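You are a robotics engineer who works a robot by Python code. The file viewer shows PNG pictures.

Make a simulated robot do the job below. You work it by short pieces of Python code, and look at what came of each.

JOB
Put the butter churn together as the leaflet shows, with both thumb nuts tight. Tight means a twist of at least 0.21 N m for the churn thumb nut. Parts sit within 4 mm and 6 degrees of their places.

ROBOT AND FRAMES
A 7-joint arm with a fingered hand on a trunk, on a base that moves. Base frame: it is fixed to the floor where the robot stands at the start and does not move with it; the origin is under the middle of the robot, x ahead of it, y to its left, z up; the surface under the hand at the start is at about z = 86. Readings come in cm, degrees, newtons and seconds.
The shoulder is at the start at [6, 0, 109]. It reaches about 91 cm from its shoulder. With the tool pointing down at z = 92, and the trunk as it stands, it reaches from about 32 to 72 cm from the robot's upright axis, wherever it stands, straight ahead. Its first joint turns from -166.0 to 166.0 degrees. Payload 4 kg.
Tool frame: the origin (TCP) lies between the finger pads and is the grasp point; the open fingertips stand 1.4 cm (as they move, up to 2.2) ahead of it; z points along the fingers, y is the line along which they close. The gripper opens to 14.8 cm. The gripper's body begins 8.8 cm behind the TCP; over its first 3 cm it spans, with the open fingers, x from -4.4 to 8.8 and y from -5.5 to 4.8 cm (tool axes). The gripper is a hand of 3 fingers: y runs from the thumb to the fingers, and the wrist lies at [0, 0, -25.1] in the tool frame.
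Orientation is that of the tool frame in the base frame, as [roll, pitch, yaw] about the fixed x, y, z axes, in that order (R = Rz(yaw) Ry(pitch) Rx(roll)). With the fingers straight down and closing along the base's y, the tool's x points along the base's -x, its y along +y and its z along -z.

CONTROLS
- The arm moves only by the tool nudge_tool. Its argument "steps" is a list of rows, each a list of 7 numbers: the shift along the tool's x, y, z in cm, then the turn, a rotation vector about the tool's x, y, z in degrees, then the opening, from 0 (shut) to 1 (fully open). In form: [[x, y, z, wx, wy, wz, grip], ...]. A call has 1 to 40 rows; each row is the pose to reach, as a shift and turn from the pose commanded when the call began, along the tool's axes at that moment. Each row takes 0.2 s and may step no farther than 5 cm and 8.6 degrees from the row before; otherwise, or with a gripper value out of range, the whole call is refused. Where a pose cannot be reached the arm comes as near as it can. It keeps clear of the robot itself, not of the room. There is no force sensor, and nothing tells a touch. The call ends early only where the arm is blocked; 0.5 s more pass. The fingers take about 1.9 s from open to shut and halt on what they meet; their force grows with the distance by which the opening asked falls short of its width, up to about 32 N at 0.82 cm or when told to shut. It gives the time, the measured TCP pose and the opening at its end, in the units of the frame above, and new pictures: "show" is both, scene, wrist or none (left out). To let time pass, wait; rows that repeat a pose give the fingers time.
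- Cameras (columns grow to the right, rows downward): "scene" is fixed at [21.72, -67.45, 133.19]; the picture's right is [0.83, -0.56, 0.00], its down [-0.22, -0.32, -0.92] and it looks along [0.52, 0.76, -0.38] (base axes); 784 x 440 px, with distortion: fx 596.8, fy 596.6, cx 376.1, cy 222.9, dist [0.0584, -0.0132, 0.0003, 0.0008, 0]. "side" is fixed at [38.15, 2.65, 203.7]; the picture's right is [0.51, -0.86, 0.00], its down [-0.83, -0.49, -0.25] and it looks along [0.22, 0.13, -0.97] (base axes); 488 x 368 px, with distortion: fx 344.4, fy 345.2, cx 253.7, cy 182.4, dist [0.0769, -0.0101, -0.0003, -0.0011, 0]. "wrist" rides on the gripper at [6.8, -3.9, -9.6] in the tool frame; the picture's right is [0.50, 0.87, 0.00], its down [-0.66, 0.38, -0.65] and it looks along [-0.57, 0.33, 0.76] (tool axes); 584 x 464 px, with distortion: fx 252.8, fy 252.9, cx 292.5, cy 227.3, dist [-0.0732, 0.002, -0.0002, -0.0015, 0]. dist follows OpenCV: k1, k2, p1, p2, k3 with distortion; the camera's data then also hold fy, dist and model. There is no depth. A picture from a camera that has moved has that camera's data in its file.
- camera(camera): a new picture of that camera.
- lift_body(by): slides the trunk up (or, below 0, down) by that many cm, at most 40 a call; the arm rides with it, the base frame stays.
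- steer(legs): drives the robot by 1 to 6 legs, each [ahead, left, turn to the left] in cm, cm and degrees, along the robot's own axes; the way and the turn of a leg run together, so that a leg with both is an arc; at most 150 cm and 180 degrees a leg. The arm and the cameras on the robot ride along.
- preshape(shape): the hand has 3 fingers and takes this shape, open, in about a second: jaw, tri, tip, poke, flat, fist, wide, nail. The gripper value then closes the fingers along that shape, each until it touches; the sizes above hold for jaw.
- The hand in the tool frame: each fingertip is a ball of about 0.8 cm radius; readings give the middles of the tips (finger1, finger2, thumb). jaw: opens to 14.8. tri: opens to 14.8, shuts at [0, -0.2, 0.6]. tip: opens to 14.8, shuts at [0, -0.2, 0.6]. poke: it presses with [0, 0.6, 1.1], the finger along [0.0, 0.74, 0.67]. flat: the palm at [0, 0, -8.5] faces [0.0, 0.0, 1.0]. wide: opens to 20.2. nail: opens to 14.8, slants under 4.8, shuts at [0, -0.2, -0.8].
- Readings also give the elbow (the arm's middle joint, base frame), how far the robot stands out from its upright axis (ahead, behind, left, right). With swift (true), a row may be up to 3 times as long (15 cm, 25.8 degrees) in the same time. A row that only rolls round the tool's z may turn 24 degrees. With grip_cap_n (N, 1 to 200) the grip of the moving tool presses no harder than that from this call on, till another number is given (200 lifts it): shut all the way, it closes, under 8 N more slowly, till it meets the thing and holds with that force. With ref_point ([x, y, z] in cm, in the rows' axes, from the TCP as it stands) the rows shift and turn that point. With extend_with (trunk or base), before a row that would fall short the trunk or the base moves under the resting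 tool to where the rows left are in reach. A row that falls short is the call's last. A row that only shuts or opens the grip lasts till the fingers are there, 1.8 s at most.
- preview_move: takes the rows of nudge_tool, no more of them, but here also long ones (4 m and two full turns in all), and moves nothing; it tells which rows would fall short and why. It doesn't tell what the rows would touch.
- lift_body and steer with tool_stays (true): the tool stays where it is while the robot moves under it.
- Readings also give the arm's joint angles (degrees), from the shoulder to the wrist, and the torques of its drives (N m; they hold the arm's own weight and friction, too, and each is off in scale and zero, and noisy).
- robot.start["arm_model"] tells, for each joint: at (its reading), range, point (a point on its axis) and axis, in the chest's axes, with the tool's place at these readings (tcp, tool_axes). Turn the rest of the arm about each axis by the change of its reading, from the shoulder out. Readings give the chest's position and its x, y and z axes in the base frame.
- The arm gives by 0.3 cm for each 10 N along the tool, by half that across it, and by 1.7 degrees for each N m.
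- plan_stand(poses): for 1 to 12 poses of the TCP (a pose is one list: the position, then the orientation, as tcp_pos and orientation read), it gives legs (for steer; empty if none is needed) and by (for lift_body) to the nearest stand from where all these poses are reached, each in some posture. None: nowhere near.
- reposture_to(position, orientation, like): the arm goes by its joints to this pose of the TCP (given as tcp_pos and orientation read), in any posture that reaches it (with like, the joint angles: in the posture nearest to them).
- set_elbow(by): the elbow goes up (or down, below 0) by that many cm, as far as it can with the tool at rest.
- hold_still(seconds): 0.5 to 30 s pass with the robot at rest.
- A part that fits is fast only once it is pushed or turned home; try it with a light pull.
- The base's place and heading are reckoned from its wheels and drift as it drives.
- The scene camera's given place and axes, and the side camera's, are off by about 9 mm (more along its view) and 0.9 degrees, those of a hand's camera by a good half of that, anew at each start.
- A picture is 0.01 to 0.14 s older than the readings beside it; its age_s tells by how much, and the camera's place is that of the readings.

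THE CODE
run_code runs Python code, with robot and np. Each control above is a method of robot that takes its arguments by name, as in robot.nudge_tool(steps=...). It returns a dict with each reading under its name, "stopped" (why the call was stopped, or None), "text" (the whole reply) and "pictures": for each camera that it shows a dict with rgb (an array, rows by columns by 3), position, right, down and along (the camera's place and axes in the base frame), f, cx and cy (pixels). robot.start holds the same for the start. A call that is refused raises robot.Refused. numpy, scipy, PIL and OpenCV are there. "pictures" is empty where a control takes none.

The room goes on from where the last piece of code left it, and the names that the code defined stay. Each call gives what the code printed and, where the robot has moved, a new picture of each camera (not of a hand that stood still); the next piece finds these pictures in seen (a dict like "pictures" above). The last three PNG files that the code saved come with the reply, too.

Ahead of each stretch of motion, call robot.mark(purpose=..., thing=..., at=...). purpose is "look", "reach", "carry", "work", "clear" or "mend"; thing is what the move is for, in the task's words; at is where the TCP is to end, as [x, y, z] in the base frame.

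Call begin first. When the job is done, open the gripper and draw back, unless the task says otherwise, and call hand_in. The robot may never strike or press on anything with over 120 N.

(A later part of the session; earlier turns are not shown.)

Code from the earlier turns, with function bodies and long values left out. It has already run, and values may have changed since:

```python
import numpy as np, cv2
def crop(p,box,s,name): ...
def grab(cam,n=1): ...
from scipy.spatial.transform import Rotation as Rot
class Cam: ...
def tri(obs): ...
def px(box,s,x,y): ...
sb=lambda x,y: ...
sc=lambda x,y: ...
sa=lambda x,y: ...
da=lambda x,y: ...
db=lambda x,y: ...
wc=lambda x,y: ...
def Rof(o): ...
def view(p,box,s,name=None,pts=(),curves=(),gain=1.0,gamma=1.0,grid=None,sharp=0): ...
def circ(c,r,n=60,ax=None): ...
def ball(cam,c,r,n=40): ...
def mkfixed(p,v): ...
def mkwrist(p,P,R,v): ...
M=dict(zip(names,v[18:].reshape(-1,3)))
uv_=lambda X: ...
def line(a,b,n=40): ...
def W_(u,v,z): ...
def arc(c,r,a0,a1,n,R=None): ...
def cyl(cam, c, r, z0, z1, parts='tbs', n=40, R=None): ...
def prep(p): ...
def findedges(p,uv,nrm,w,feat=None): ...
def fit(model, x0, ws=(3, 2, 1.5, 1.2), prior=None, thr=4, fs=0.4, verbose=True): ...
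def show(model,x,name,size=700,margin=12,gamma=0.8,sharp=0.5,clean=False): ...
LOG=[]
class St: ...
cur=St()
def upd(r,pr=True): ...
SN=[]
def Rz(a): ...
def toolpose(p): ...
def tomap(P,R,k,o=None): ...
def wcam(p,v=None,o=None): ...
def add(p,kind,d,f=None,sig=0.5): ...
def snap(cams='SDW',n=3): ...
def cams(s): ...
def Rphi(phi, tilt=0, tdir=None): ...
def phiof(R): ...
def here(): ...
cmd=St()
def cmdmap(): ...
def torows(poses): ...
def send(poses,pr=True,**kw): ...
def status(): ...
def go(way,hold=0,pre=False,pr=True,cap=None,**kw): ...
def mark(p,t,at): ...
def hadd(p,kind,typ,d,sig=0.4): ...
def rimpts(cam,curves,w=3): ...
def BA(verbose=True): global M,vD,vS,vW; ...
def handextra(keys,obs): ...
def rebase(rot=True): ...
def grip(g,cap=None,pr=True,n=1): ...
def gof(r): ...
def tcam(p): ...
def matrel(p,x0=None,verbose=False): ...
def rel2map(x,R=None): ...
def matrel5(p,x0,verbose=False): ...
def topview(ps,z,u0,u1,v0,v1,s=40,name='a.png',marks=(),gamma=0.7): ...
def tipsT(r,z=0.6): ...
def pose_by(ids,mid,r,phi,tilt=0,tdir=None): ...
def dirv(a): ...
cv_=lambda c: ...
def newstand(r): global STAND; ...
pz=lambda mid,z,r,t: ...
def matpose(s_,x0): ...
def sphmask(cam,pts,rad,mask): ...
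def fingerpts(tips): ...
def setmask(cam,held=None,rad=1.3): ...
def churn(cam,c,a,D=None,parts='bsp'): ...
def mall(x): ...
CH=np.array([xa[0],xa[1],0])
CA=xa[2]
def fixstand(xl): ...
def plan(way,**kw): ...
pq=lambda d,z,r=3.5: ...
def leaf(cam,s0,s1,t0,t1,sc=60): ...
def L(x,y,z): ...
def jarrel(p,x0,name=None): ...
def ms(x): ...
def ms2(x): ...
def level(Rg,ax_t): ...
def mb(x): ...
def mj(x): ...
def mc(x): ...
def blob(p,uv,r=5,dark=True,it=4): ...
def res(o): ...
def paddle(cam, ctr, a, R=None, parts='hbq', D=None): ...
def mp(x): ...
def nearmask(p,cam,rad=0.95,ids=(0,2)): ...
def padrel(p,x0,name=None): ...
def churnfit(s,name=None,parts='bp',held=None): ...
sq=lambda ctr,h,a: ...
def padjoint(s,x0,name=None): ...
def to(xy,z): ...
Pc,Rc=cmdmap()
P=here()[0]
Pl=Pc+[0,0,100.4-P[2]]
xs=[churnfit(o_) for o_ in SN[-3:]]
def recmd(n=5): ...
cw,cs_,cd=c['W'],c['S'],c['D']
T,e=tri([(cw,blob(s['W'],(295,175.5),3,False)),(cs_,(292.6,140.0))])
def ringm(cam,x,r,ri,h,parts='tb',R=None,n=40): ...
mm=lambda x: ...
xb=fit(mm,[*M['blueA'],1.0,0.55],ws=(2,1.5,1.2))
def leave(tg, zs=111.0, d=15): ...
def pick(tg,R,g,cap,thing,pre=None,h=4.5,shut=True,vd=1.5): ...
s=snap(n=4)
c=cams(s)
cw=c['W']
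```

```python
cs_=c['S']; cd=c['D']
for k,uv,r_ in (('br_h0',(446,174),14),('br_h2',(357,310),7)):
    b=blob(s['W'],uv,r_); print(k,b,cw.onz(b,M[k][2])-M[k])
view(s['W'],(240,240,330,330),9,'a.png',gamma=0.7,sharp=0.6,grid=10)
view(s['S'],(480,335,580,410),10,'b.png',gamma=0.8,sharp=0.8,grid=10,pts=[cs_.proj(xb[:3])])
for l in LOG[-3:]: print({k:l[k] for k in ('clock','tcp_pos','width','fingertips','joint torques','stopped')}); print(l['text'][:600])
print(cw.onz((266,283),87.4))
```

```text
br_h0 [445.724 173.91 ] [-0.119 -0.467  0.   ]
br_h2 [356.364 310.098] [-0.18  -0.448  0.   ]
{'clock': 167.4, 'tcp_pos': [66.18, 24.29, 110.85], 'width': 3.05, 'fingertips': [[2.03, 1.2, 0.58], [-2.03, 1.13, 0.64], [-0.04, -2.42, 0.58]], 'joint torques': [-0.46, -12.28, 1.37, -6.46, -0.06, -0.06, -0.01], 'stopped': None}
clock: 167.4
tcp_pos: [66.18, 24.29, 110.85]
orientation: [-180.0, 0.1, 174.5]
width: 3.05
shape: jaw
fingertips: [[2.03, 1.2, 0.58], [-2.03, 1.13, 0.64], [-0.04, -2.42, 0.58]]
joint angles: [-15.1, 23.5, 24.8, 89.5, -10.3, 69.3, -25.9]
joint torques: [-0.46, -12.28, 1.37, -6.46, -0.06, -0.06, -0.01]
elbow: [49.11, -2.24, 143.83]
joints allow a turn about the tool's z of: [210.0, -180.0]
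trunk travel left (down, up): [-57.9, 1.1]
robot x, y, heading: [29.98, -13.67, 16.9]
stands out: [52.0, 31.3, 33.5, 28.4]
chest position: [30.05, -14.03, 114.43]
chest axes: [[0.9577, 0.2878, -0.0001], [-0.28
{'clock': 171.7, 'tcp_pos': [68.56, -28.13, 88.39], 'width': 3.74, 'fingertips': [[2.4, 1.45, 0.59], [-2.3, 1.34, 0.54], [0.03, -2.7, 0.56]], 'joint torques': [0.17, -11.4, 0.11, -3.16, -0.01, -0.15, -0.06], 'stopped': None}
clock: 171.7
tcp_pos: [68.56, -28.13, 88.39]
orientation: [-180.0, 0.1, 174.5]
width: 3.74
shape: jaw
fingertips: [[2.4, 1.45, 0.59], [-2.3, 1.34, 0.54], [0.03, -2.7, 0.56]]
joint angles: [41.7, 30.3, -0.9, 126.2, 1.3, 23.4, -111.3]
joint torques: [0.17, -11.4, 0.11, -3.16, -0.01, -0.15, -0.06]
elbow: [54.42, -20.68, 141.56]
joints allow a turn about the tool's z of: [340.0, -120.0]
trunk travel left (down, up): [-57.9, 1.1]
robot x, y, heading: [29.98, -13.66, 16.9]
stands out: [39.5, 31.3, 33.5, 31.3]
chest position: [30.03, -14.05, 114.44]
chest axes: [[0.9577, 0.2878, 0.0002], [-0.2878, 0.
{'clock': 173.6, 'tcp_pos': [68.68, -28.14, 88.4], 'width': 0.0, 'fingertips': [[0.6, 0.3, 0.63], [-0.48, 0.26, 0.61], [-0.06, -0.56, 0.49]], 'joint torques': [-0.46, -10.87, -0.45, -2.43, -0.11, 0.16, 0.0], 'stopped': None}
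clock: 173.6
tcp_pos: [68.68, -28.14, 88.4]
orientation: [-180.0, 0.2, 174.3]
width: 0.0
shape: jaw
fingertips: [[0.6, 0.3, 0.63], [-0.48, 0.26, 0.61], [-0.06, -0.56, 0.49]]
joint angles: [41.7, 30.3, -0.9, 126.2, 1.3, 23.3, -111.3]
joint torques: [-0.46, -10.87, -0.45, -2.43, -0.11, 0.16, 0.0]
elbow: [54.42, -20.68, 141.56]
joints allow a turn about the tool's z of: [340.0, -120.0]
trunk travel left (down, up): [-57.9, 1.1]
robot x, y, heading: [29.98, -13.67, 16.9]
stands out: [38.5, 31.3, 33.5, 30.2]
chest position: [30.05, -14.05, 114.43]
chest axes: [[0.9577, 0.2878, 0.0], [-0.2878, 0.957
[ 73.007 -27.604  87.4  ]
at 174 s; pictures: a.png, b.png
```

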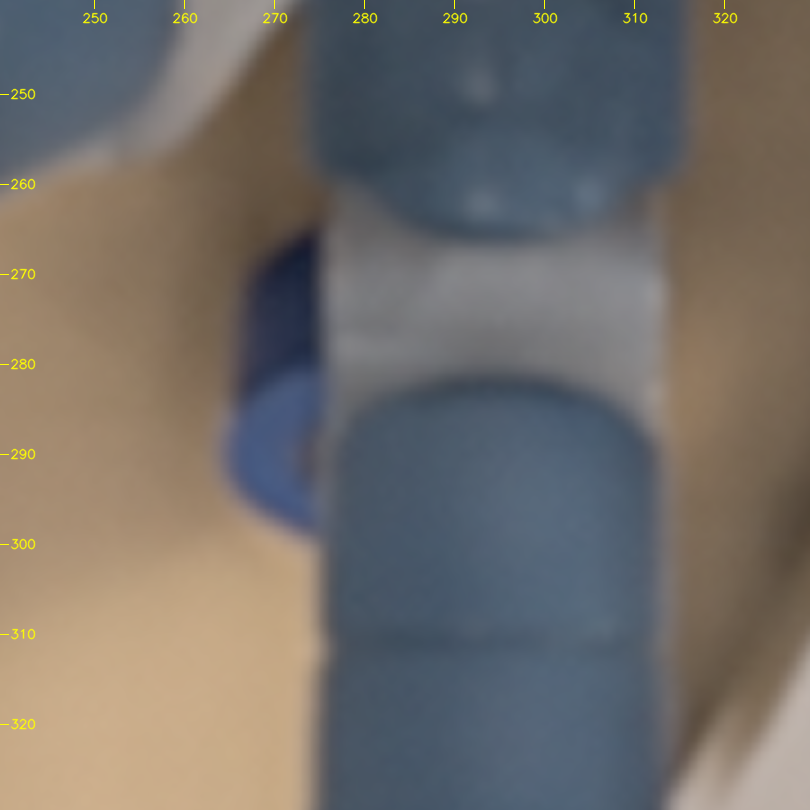

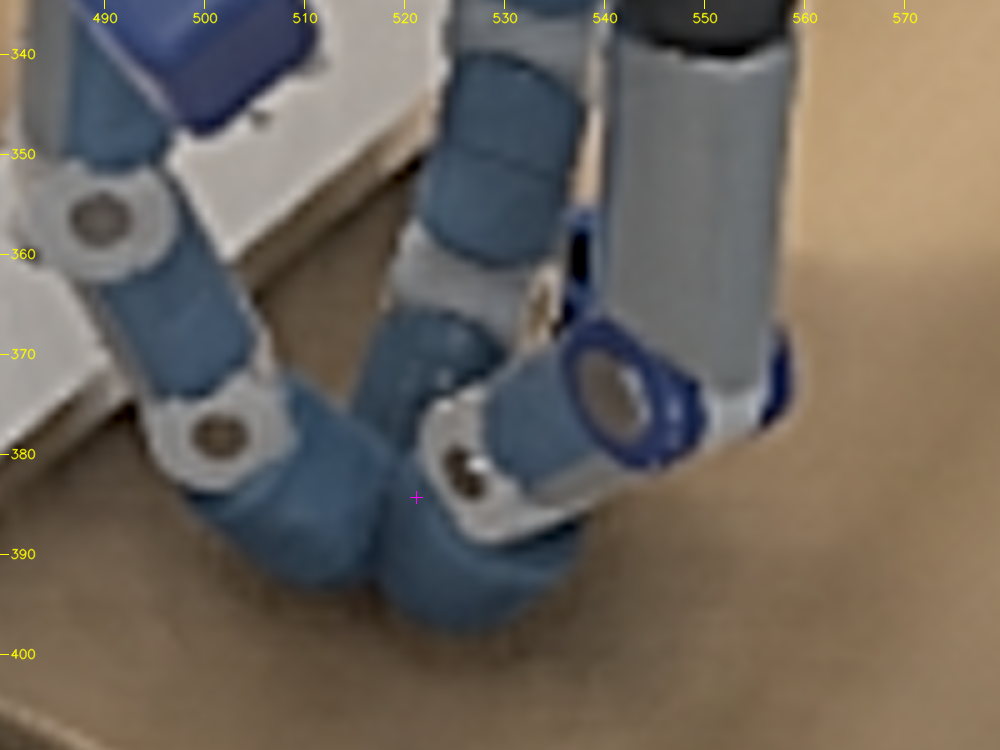

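```python
P,R=here(); tips=np.array(cur.r['fingertips'])
off=np.array([0.15,0.46,0])
cur_=[ (ball(cs_,P+off+R@t,0.8,30),i) for i,t in enumerate(tips)]
view(s['S'],(495,365,550,405),18,'b.png',gamma=0.7,sharp=0.8,grid=5,curves=cur_)
# bridge in the wrist picture
a=np.degrees(np.arctan2(*(M['br_h3']-M['br_h0'])[1::-1])); print(a)
def bridge(cam,x,D,parts='oh'):
    Q=Rz(x[3]); Lp=lambda a,b,c_=0:np.array(x[:3])+Q@np.array([a,b,c_]); d=(cam.pos-x[:3])@Q; o=[]; hl,hw,h=D['hl'],D['hw'],D['h']
    if 'o' in parts:
        for (x0,y0,x1,y1,vis) in [(-hl,-hw,hl,-hw,d[1]<-hw),(hl,-hw,hl,hw,d[0]>hl),(hl,hw,-hl,hw,d[1]>hw),(-hl,hw,-hl,-hw,d[0]<-hl)]:
            n=40 if y0==y1 else 10
            o.append(line(Lp(x0,y0),Lp(x1,y1),n)[1:-1])
            if vis and 'b' in parts: o.append(line(Lp(x0,y0,-h),Lp(x1,y1,-h),n)[1:-1])
    if 'h' in parts:
        for xx,r in ((-10.4,D['r0']),(D['xb'],D['rb']),(0,D['rc']),(10.4,D['r0'])): o.append(arc(Lp(xx,0),r,0,2*np.pi*15/16,16))
    return [(cam,k) for k in o]
BD=dict(hl=12,hw=1.6,h=0.9,r0=0.45,xb=-5.1,rb=0.85,rc=0.43)
s0=SN[-7]; 
for i,o_ in enumerate(SN[-9:]): print(i-9,o_['W']['clock'])
```

```text
13.436676936683469
-9 144.4
-8 145.9
-7 149.2
-6 152.7
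-5 156.1
-4 161.0
-3 162.8
-2 167.4
-1 173.6
at 174 s; pictures: b.png
```

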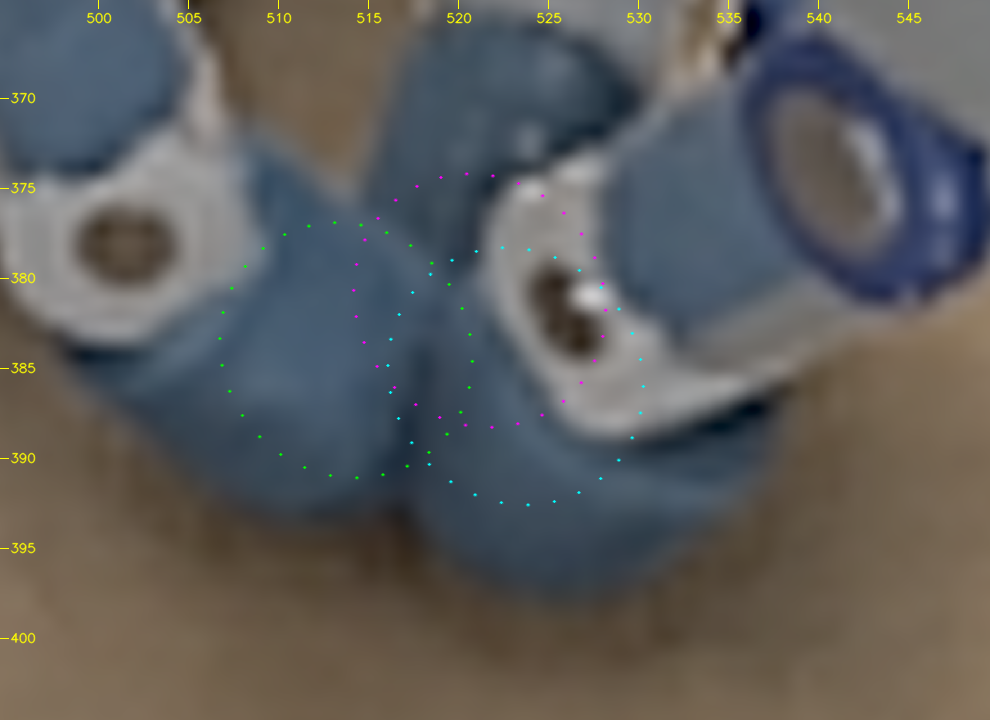

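```python
import copy
def shifted(cm,d):
    c2=copy.copy(cm); c2.pos=cm.pos+np.array(d); return c2
c2=cams(SN[-2]); Wa,Wb,Wc=wcam(SN[-6]['W']),wcam(SN[-5]['W']),wcam(SN[-1]['W'])
for o_ in (SN[-6],SN[-5],SN[-1]): o_['W'].pop('mask',None)
for cm in (Wa,Wb,Wc): setmask(cm,rad=1.15)
for k in 'SD': SN[-2][k].pop('mask',None)
def mm(x):
    D=dict(hl=x[4],hw=x[5],h=x[2]-86.76,r0=x[6],xb=x[7],rb=x[8],rc=x[9])
    return bridge(c2['S'],x,D,'ohb')+bridge(c2['D'],x,D,'oh')+bridge(shifted(Wa,x[10:13]),x,D,'oh')+bridge(shifted(Wb,x[13:16]),x,D,'ohb')+bridge(shifted(Wc,x[16:19]),x,D,'ohb')
x0=[*M['br_h2'],13.44,12,1.6,0.45,-5.1,0.85,0.43,0,0.35,0,0,0.35,0,0.15,0.46,0]
xB=fit(mm,x0,ws=(4,3,2,1.5)); show(mm,xB,'a.png',600)
```

```text
fit [ 73.164 -20.735  87.634  13.43   11.92    1.707   0.425  -5.118   0.881   0.379  -0.052   0.384  -0.18    0.049   0.211   0.039   0.081   0.384
   0.079] sd [0.015 0.011 0.012 0.03  0.012 0.004 0.007 0.022 0.01  0.009 0.02  0.023 0.069 0.02  0.03  0.023 0.017 0.018 0.02 ] med 0.16 n 637 / 910
at 174 s; pictures: a.png
```

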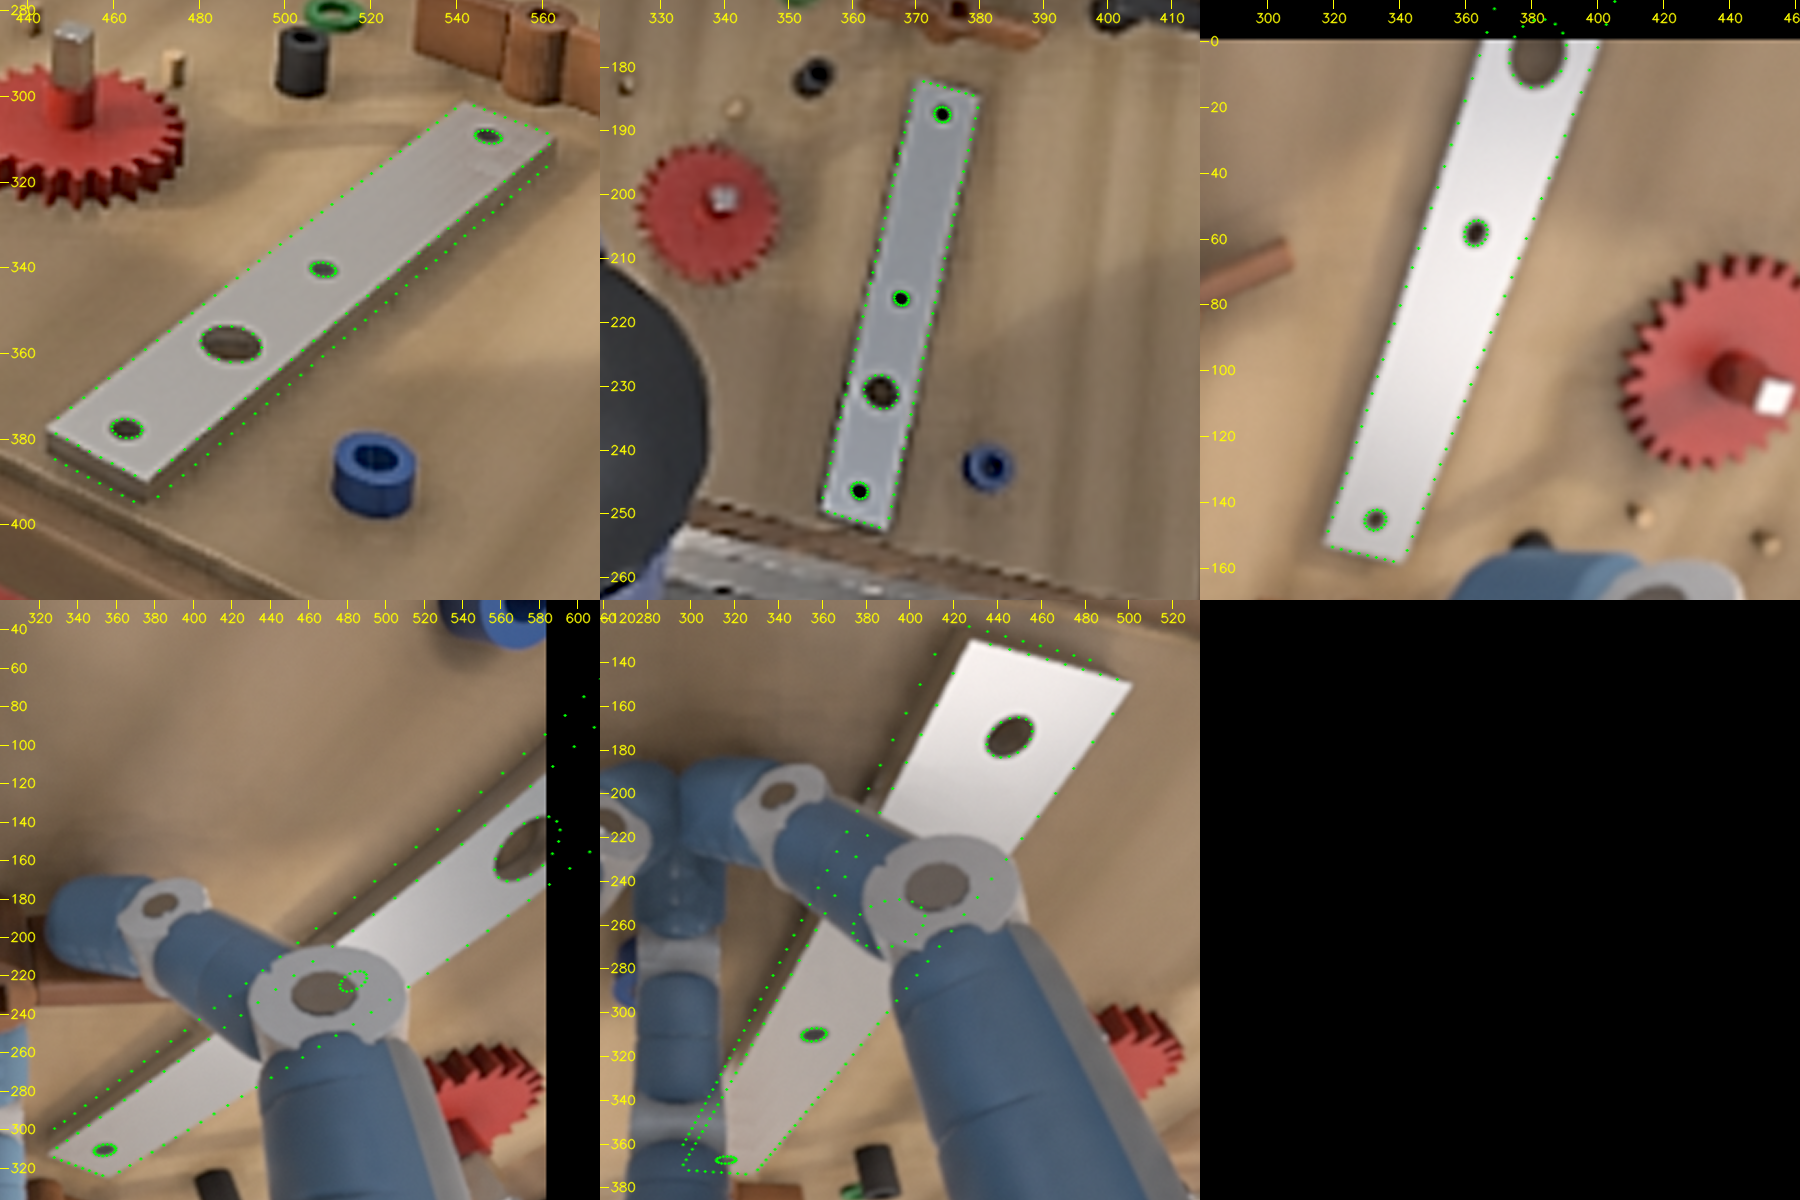

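```python
RB=np.array([-0.04,-0.34,0]); BD=dict(hl=11.92,hw=1.71,h=0.8,r0=0.425,xb=-5.12,rb=0.88,rc=0.38); M['bridge']=xB[:4].copy()
Pc,Rc=cmdmap()
mark('mend','blue spacer',[72.6,-27.2,87.0])
go([dict(P=Pc+[0,0,3],b=1.5),dict(P=np.array([72.4,-27.2,92.5]))],v=2.5,acc=0.9,pr=False)
r=robot.preshape(shape='nail'); upd(r,False); cmd.g=1.0
s=snap(n=4); c=cams(s); print(here()[0]); cw,cs_=c['W'],c['S']
```

```text
[ 72.306 -27.17   92.363]
at 176 s; pictures: scene, wrist, side
```

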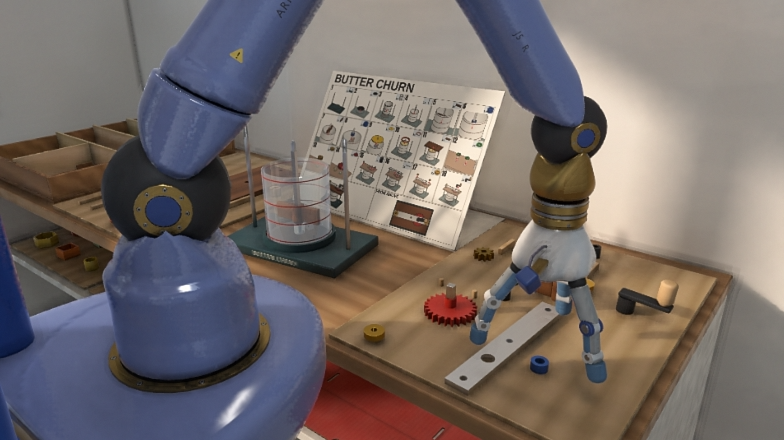

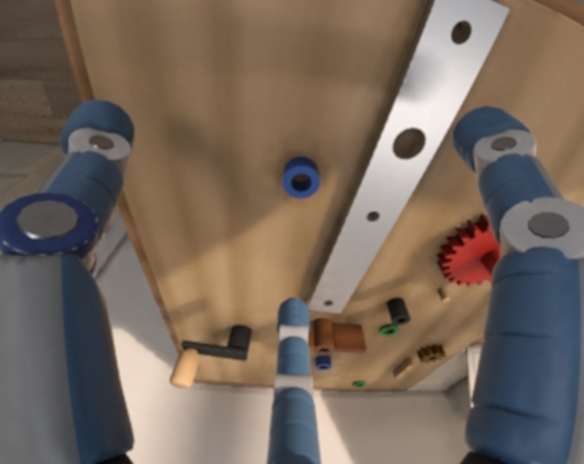

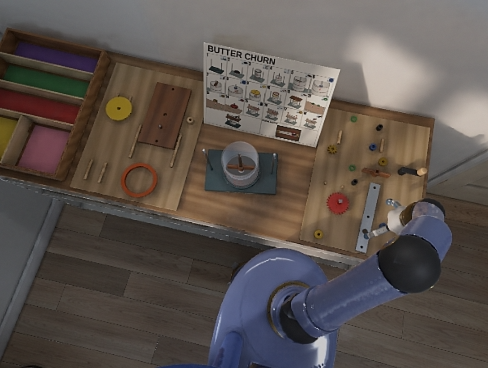

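```python
setmask(cw,rad=1.2); s['S'].pop('mask',None)
g0=cw.onz((301,179.5),88.0)-RB
def mm(x):
    cm=shifted(cw,x[6:9])
    return ringm(cm,x,x[3],x[4],x[5],'tb')+ringm(cs_,x,x[3],x[4],x[5],'Tbs')+bridge(cm,M['bridge'],BD,'oh')
xb=fit(mm,[*g0,1.06,0.58,1.2,0.05,0.35,0.05],ws=(4,3,2,1.5)); show(lambda x:mm(x)[:7],xb,'a.png',700)
print('in the hand frame',xb[:3]-xb[6:9],'board',xb[2]-xb[5]-xb[8], 'cmd',cmdmap()[0])
```

```text
fit [ 72.669 -26.293  88.01    1.079   0.582   1.159   0.054   0.34    0.13 ] sd [0.014 0.01  0.021 0.005 0.007 0.019 0.007 0.008 0.012] med 0.15 n 296 / 312
in the hand frame [ 72.616 -26.632  87.879] board 86.71970559181516 cmd [ 72.4 -27.2  92.5]
at 176 s; pictures: a.png
```

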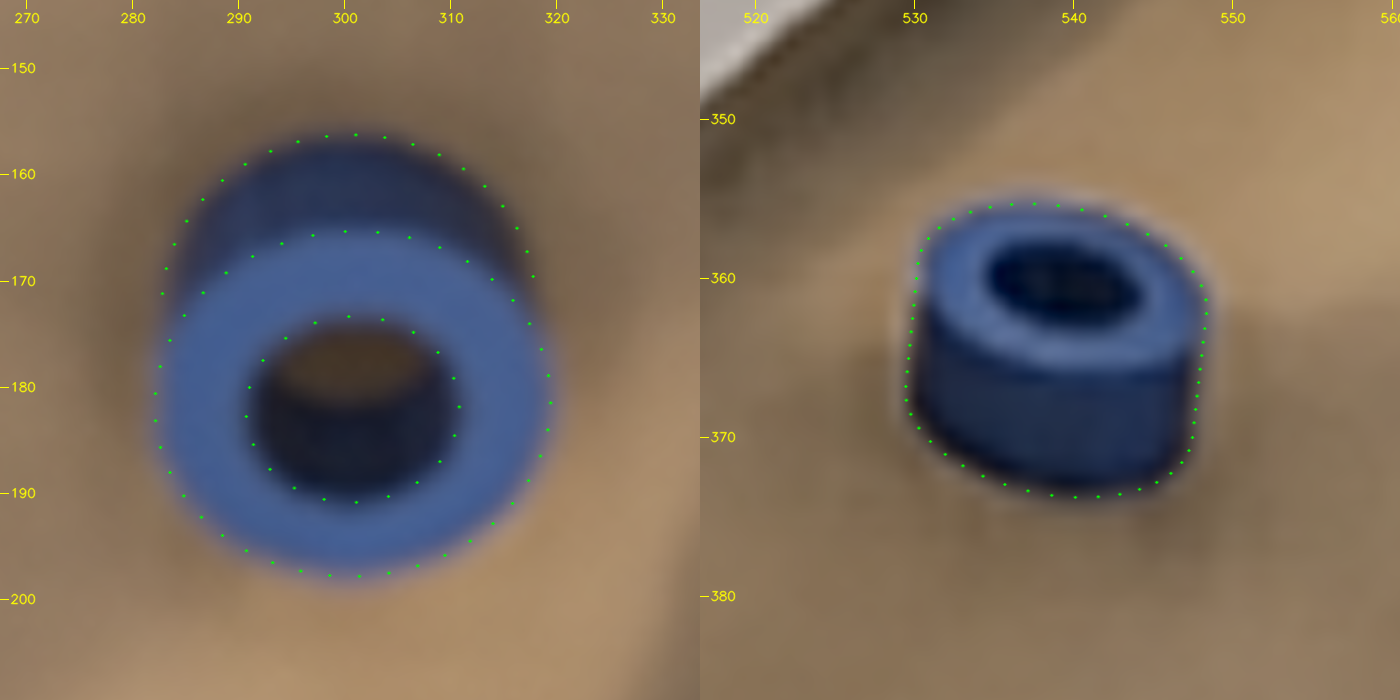

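```python
Pc,Rc=cmdmap(); P=here()[0]
tg=Pc+(xb[:3]-xb[6:9]-P); zb=tg[2]-xb[5]; print(tg,zb)
ps=[]
n=8
for i in range(1,n+1):
    f=i/n; w=min(1,f*1.6); w=w*w*(3-2*w)
    ps.append((np.array([*(Pc[:2]+(tg[:2]-Pc[:2])*w),Pc[2]+(89.4-Pc[2])*f]),Rc,1+(gof(2.6)-1)*(1-(1-f)**1.5)))
for z in (88.8,88.1,87.5,87.2,zb+0.15): ps.append((np.array([tg[0],tg[1],z]),Rc,gof(2.6)))
send(ps)
s=snap(n=4); c=cams(s); print(here()[0]); cw,cs_=c['W'],c['S']
view(s['W'],(212,140,372,290),6,'a.png',gamma=0.7,sharp=0.6,grid=20)
view(s['S'],(500,335,580,395),12,'b.png',gamma=0.7,sharp=0.8,grid=10)
```

```text
[ 72.709 -26.662  88.016] 86.8570083378486
t 179.2 map [ 72.63 -26.69  87.02] phi 24.3 meas-cmd [-0.08 -0.03  0.01] [-0.    0.   -0.04] w 3.62 g 0.243 
  q [37.0, 36.2, -0.3, 117.3, 0.4, 26.4, -105.2] tq [-0.41, -13.71, 0.04, -4.11, -0.01, -0.07, -0.02] chest z 114.43 
  tips [[2.22, 1.31, -0.78], [-2.2, 1.28, -0.82], [0.03, -2.59, -0.87]]
[ 72.644 -26.664  86.961]
at 179 s; pictures: scene, wrist, side, a.png, b.png
```

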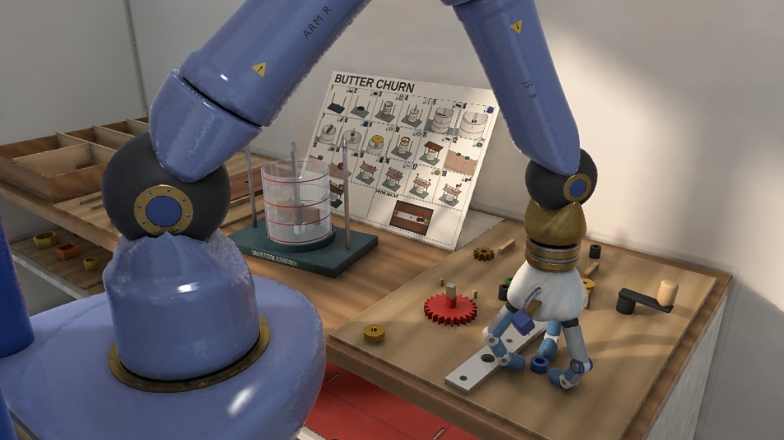

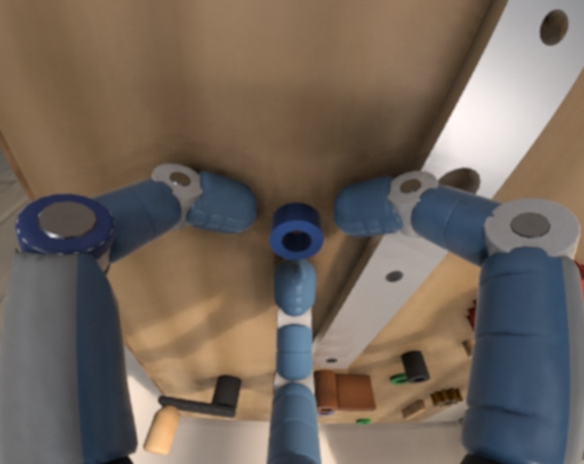

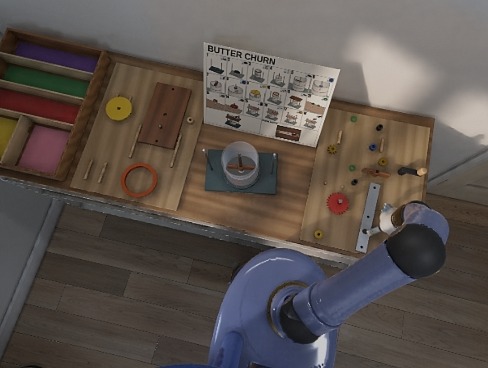

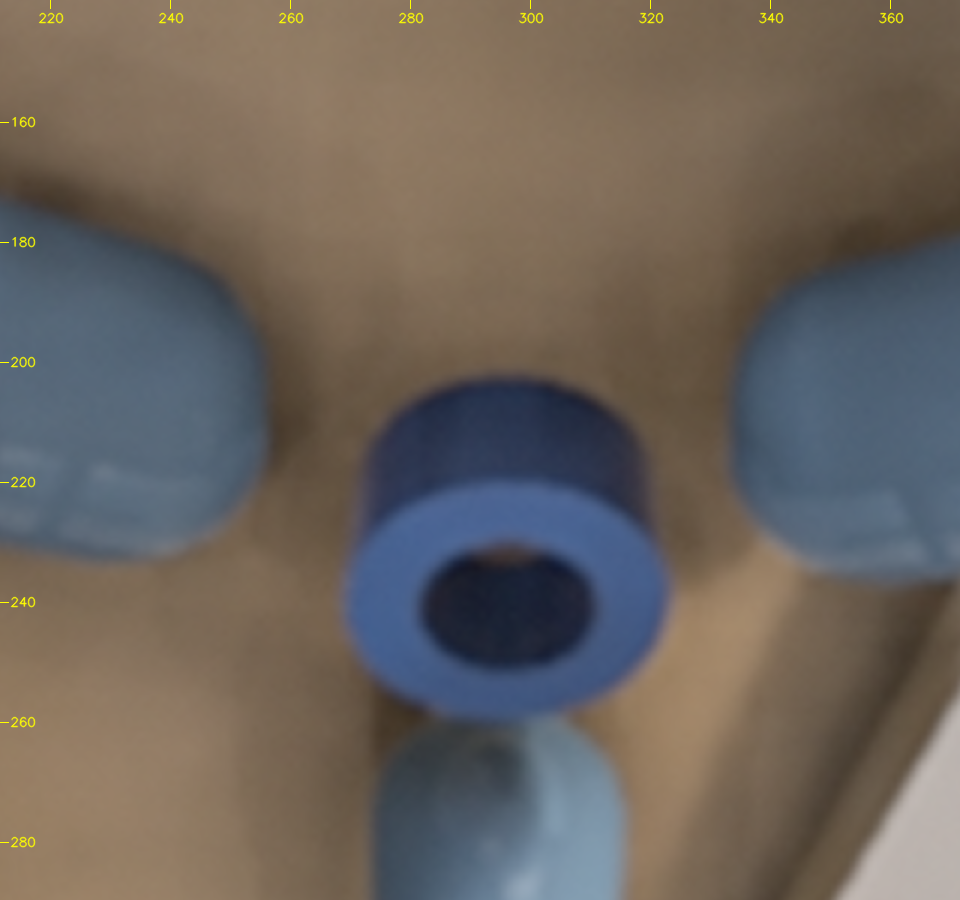

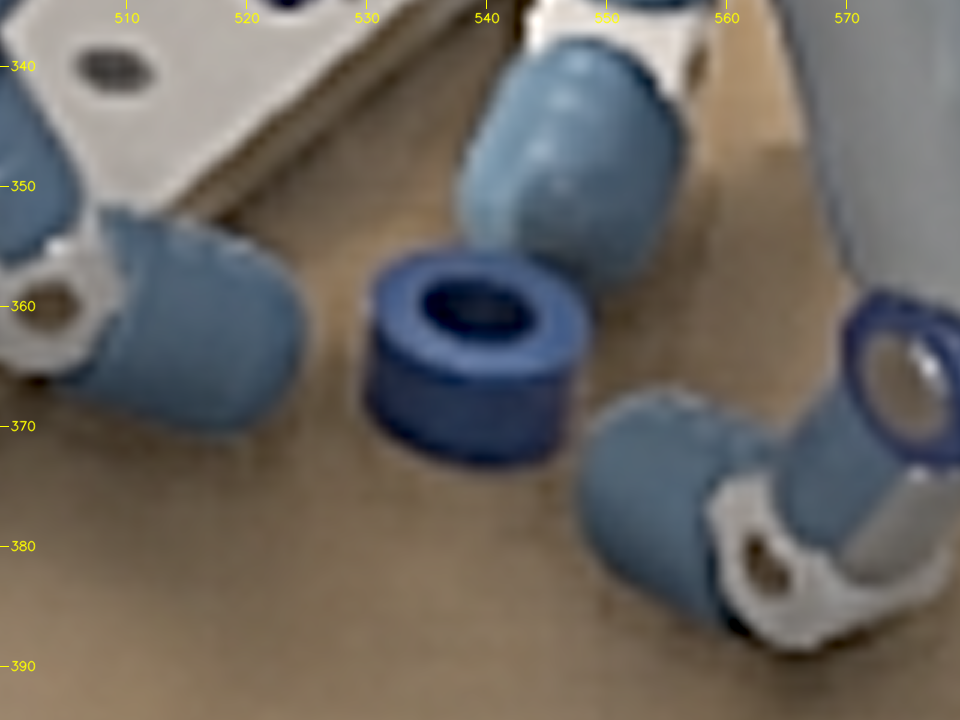

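```python
def ringrel(p,x0,r,ri,h,name=None,tilt=False,parts='tb',rad=0.9):
    cam=tcam(p); nearmask(p,cam,rad)
    def mm(x):
        R=Rot.from_rotvec(np.radians([x[3],x[4],0])).as_matrix() if tilt else None
        return ringm(cam,x,r,ri,h,parts,R)
    x=fit(mm,list(x0[:3])+([0,0] if tilt else []),ws=(4,3,2,1.5),thr=3,prior=[1,1,0.6]+([6,6] if tilt else []))
    if name: show(mm,x,name,700,margin=25)
    return x
x=ringrel(s['W'],[0,0,1.0],1.08,0.582,1.16); print('board under TCP',1.16-x[2])
Pc,Rc=cmdmap()
send([(Pc+[0,0,-0.2],Rc,cmd.g)])
```

```text
fit [-0.03   0.044  0.977] sd [0.018 0.004 0.021] med 0.17 n 79 / 80
board under TCP 0.18261548421974716
t 179.7 map [ 72.58 -26.74  86.86] phi 24.3 meas-cmd [-0.13 -0.08  0.05] [ 0.01  0.1  -0.04] w 3.59 g 0.243 
  q [37.0, 36.4, -0.3, 117.2, 0.4, 26.4, -105.2] tq [0.1, -12.23, 0.34, -3.91, 0.05, -0.08, -0.06] chest z 114.44 
  tips [[2.22, 1.31, -0.78], [-2.2, 1.28, -0.82], [0.03, -2.59, -0.87]]
at 180 s; pictures: scene, wrist, side
```

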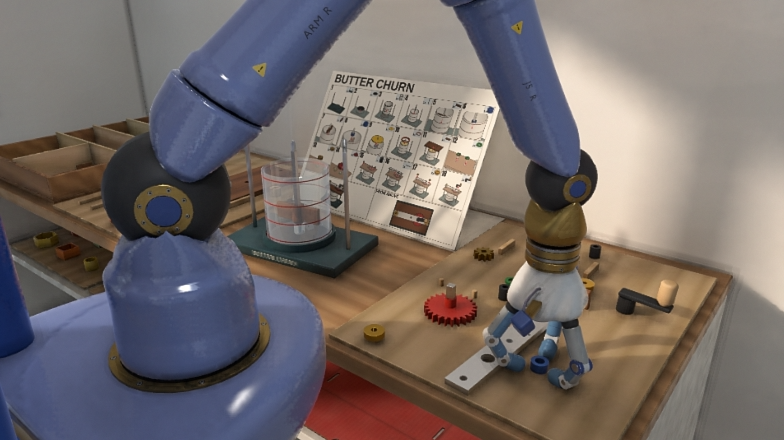

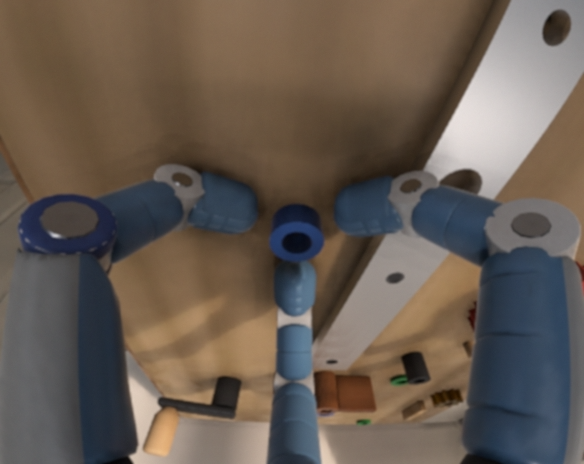

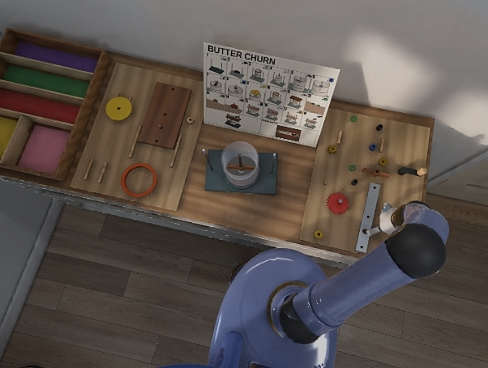

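```python
grip(0,cap=5)
s=snap(n=4); c=cams(s); print(here()[0]); cw,cs_=c['W'],c['S']
x=ringrel(s['W'],[0,0,1.1],1.08,0.582,1.16,'a.png',tilt=True)
view(s['S'],(500,335,580,395),12,'b.png',gamma=0.7,sharp=0.8,grid=10)
```

```text
t 181.0 map [ 72.62 -26.87  86.79] phi 24.1 meas-cmd [-0.09 -0.21 -0.02] [ 0.09 -0.11 -0.24] w 1.77 g 0.000 
  q [37.0, 36.5, -0.3, 117.3, 0.4, 26.1, -105.2] tq [-0.25, -13.29, 0.03, -4.12, -0.04, -0.13, -0.03] chest z 114.43 
  tips [[1.48, 0.83, -0.85], [-1.25, 0.71, -0.76], [-0.01, -1.7, -0.78]]
[ 72.696 -26.728  86.939]
fit [-0.171 -0.028  1.194 -2.169 -0.606] sd [0.025 0.006 0.029 0.884 0.477] med 0.17 n 52 / 80
at 181 s; pictures: scene, wrist, side, a.png, b.png
```

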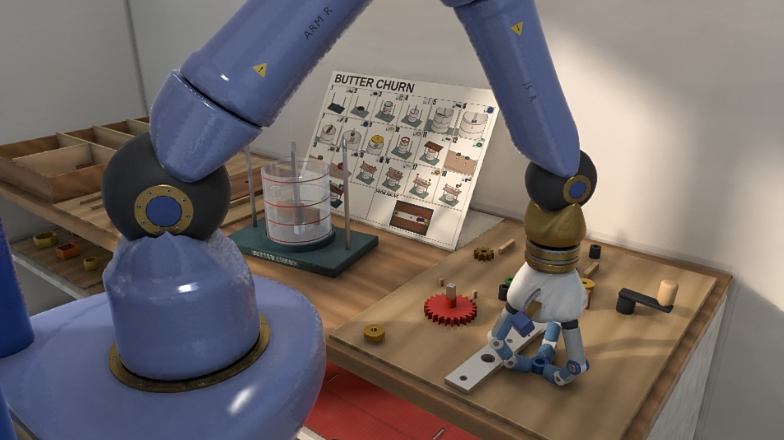

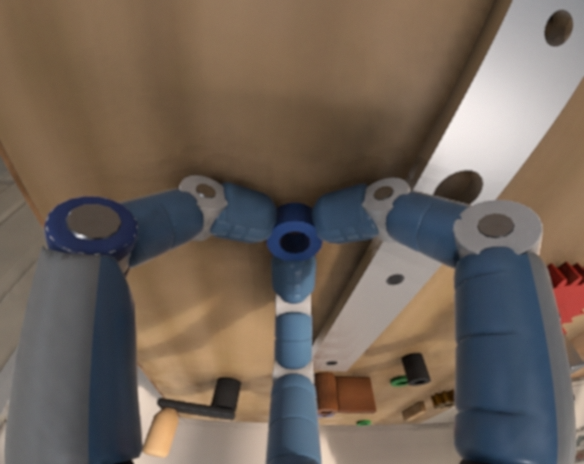

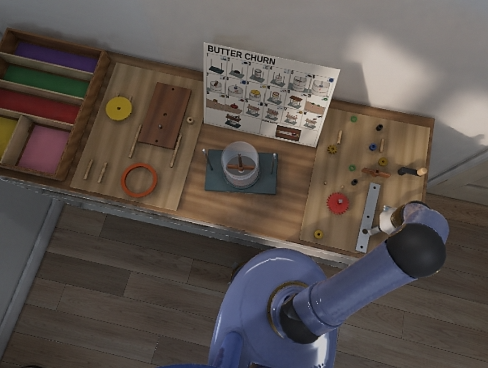

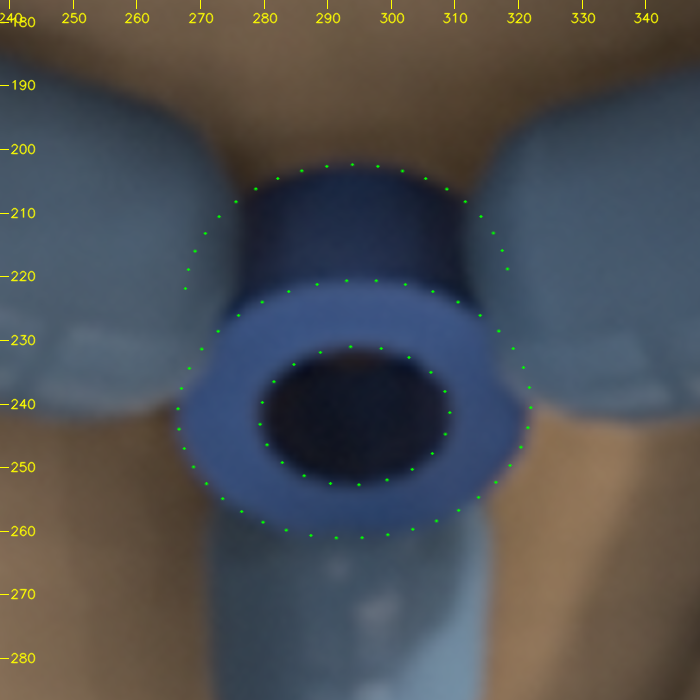

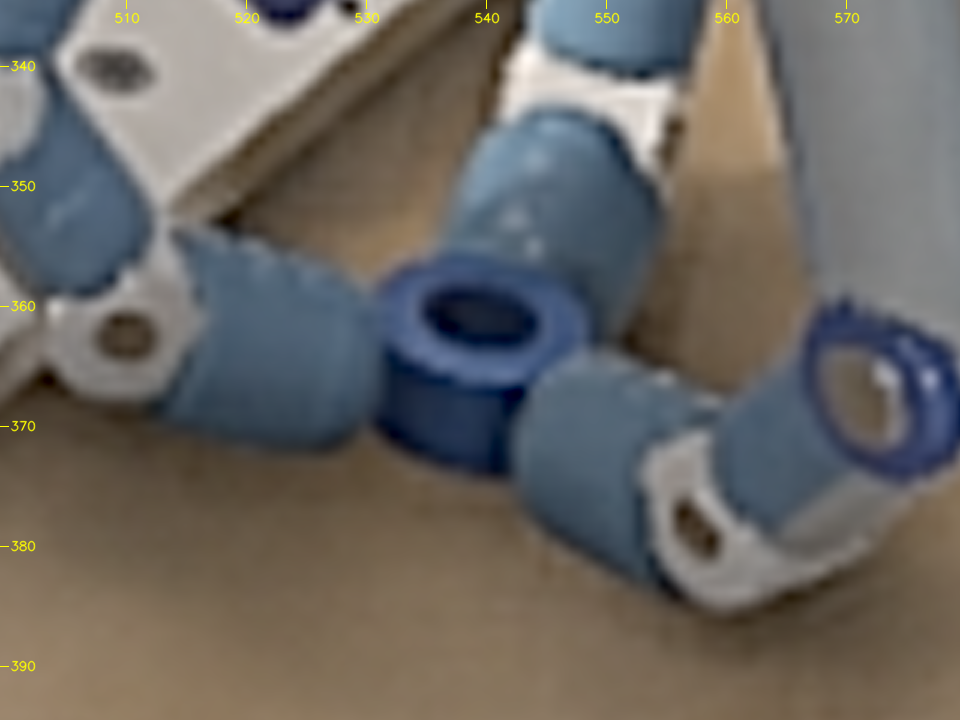

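```python
Pc,Rc=cmdmap(); mark('carry','blue spacer',L(0,0,100.5))
send([(Pc+[0,0,0.8*i],Rc,0) for i in (0.5,1.3,2.3,3.3,4.3)])
s=snap(n=4); c=cams(s); print(here()[0]); cw,cs_=c['W'],c['S']
x=ringrel(s['W'],x,1.08,0.582,1.16,'a.png',tilt=True)
```

```text
t 182.5 map [ 72.63 -26.65  90.2 ] phi 24.1 meas-cmd [-0.08  0.01 -0.05] [ 0.09 -0.11 -0.24] w 1.82 g 0.000 
  q [37.1, 31.5, -0.1, 117.5, 0.2, 30.9, -104.9] tq [-0.2, -13.46, 0.12, -4.75, -0.01, 0.01, -0.01] chest z 114.43 
  tips [[1.54, 0.77, -0.89], [-1.25, 0.71, -0.76], [0.02, -1.62, -0.87]]
[ 72.607 -26.646  90.083]
fit [-0.174 -0.011  1.24   0.049 -0.61 ] sd [0.023 0.006 0.027 0.884 0.466] med 0.17 n 52 / 80
at 183 s; pictures: scene, wrist, side, a.png
```

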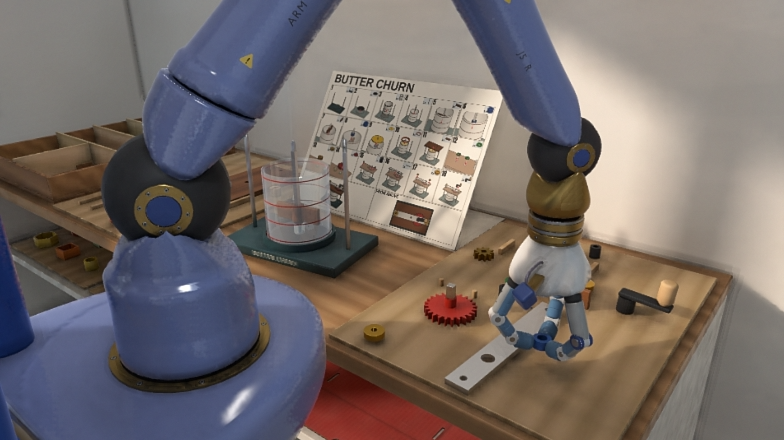

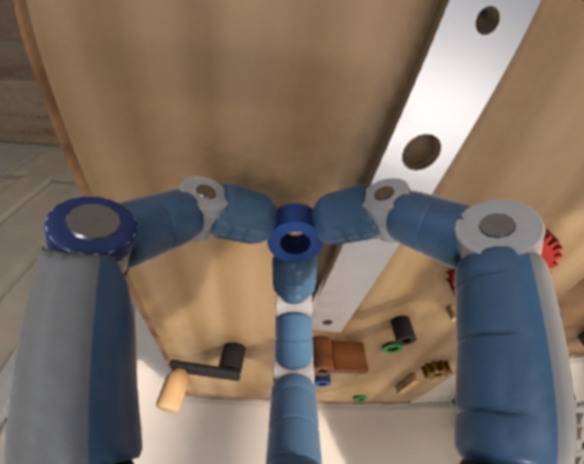

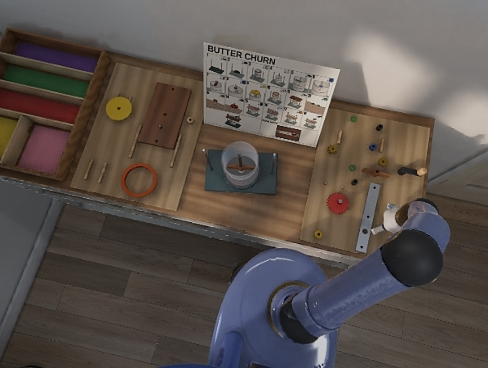

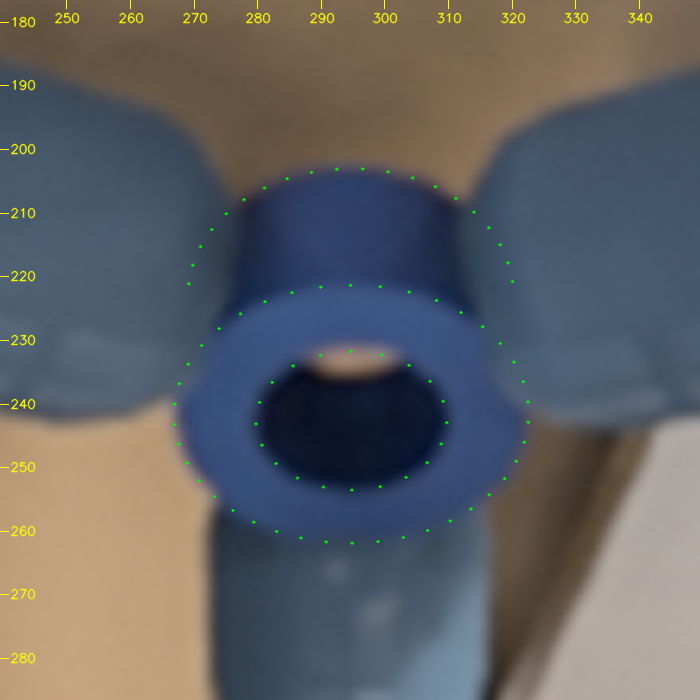

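```python
def carry(Pe,Rn,zs=111.5,up=5,v=4.5,first=True):
    Pc,Rc=cmdmap(); Pe=np.array(Pe,float)
    e=Pc[:2]-CH[:2]; e/=np.linalg.norm(e)
    way=([dict(P=Pc+[0,0,up],b=up*0.7)] if up else [])+[dict(P=np.array([*(CH[:2]+e*19),zs]),R=Rn,b=7),dict(P=np.array([*Pe[:2],zs]),b=min(2.5,0.8*(zs-Pe[2]))),dict(P=Pe)]
    return go(way,v=v,acc=1.0)
Rn=Rphi(24.3); T=np.array([65.45,24.17,106.3])
carry(T+[0,0,1.5+1.16]-rel2map(x[:3],Rn),Rn,zs=111,up=3)
s=snap(n=4); c=cams(s); print(here()[0]); cw,cs_=c['W'],c['S']
x=ringrel(s['W'],x,1.08,0.582,1.16,tilt=True)
P,R=here(); ct=P+rel2map(x[:3],R)
view(s['W'],(252,140,336,270),7,'a.png',gamma=0.8,sharp=0.6,grid=10,pts=[cw.proj(T)],curves=[cw.proj(circ(ct,0.58,20))])
view(s['S'],(262,105,327,160),14,'b.png',gamma=0.8,sharp=0.8,grid=5,pts=[cs_.proj(T)],curves=[cs_.proj(circ(ct-[0,0,1.16],1.08,20))])
```

```text
t 186.5 map [ 65.65  24.2  107.72] phi 24.1 meas-cmd [ 0.04 -0.05 -0.  ] [-0.01 -0.1  -0.24] w 1.82 g 0.000 
  q [-17.3, 25.6, 21.6, 91.5, -10.2, 64.8, -26.2] tq [0.15, -13.76, 1.29, -6.22, 0.06, -0.09, -0.06] chest z 114.43 
  tips [[1.54, 0.77, -0.89], [-1.32, 0.72, -0.92], [0.02, -1.62, -0.87]]
[ 65.581  24.186 107.799]
fit [-0.148 -0.01   1.249  0.363  0.158] sd [0.027 0.007 0.03  0.913 0.723] med 0.17 n 45 / 80
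at 187 s; pictures: scene, wrist, side, a.png, b.png
```

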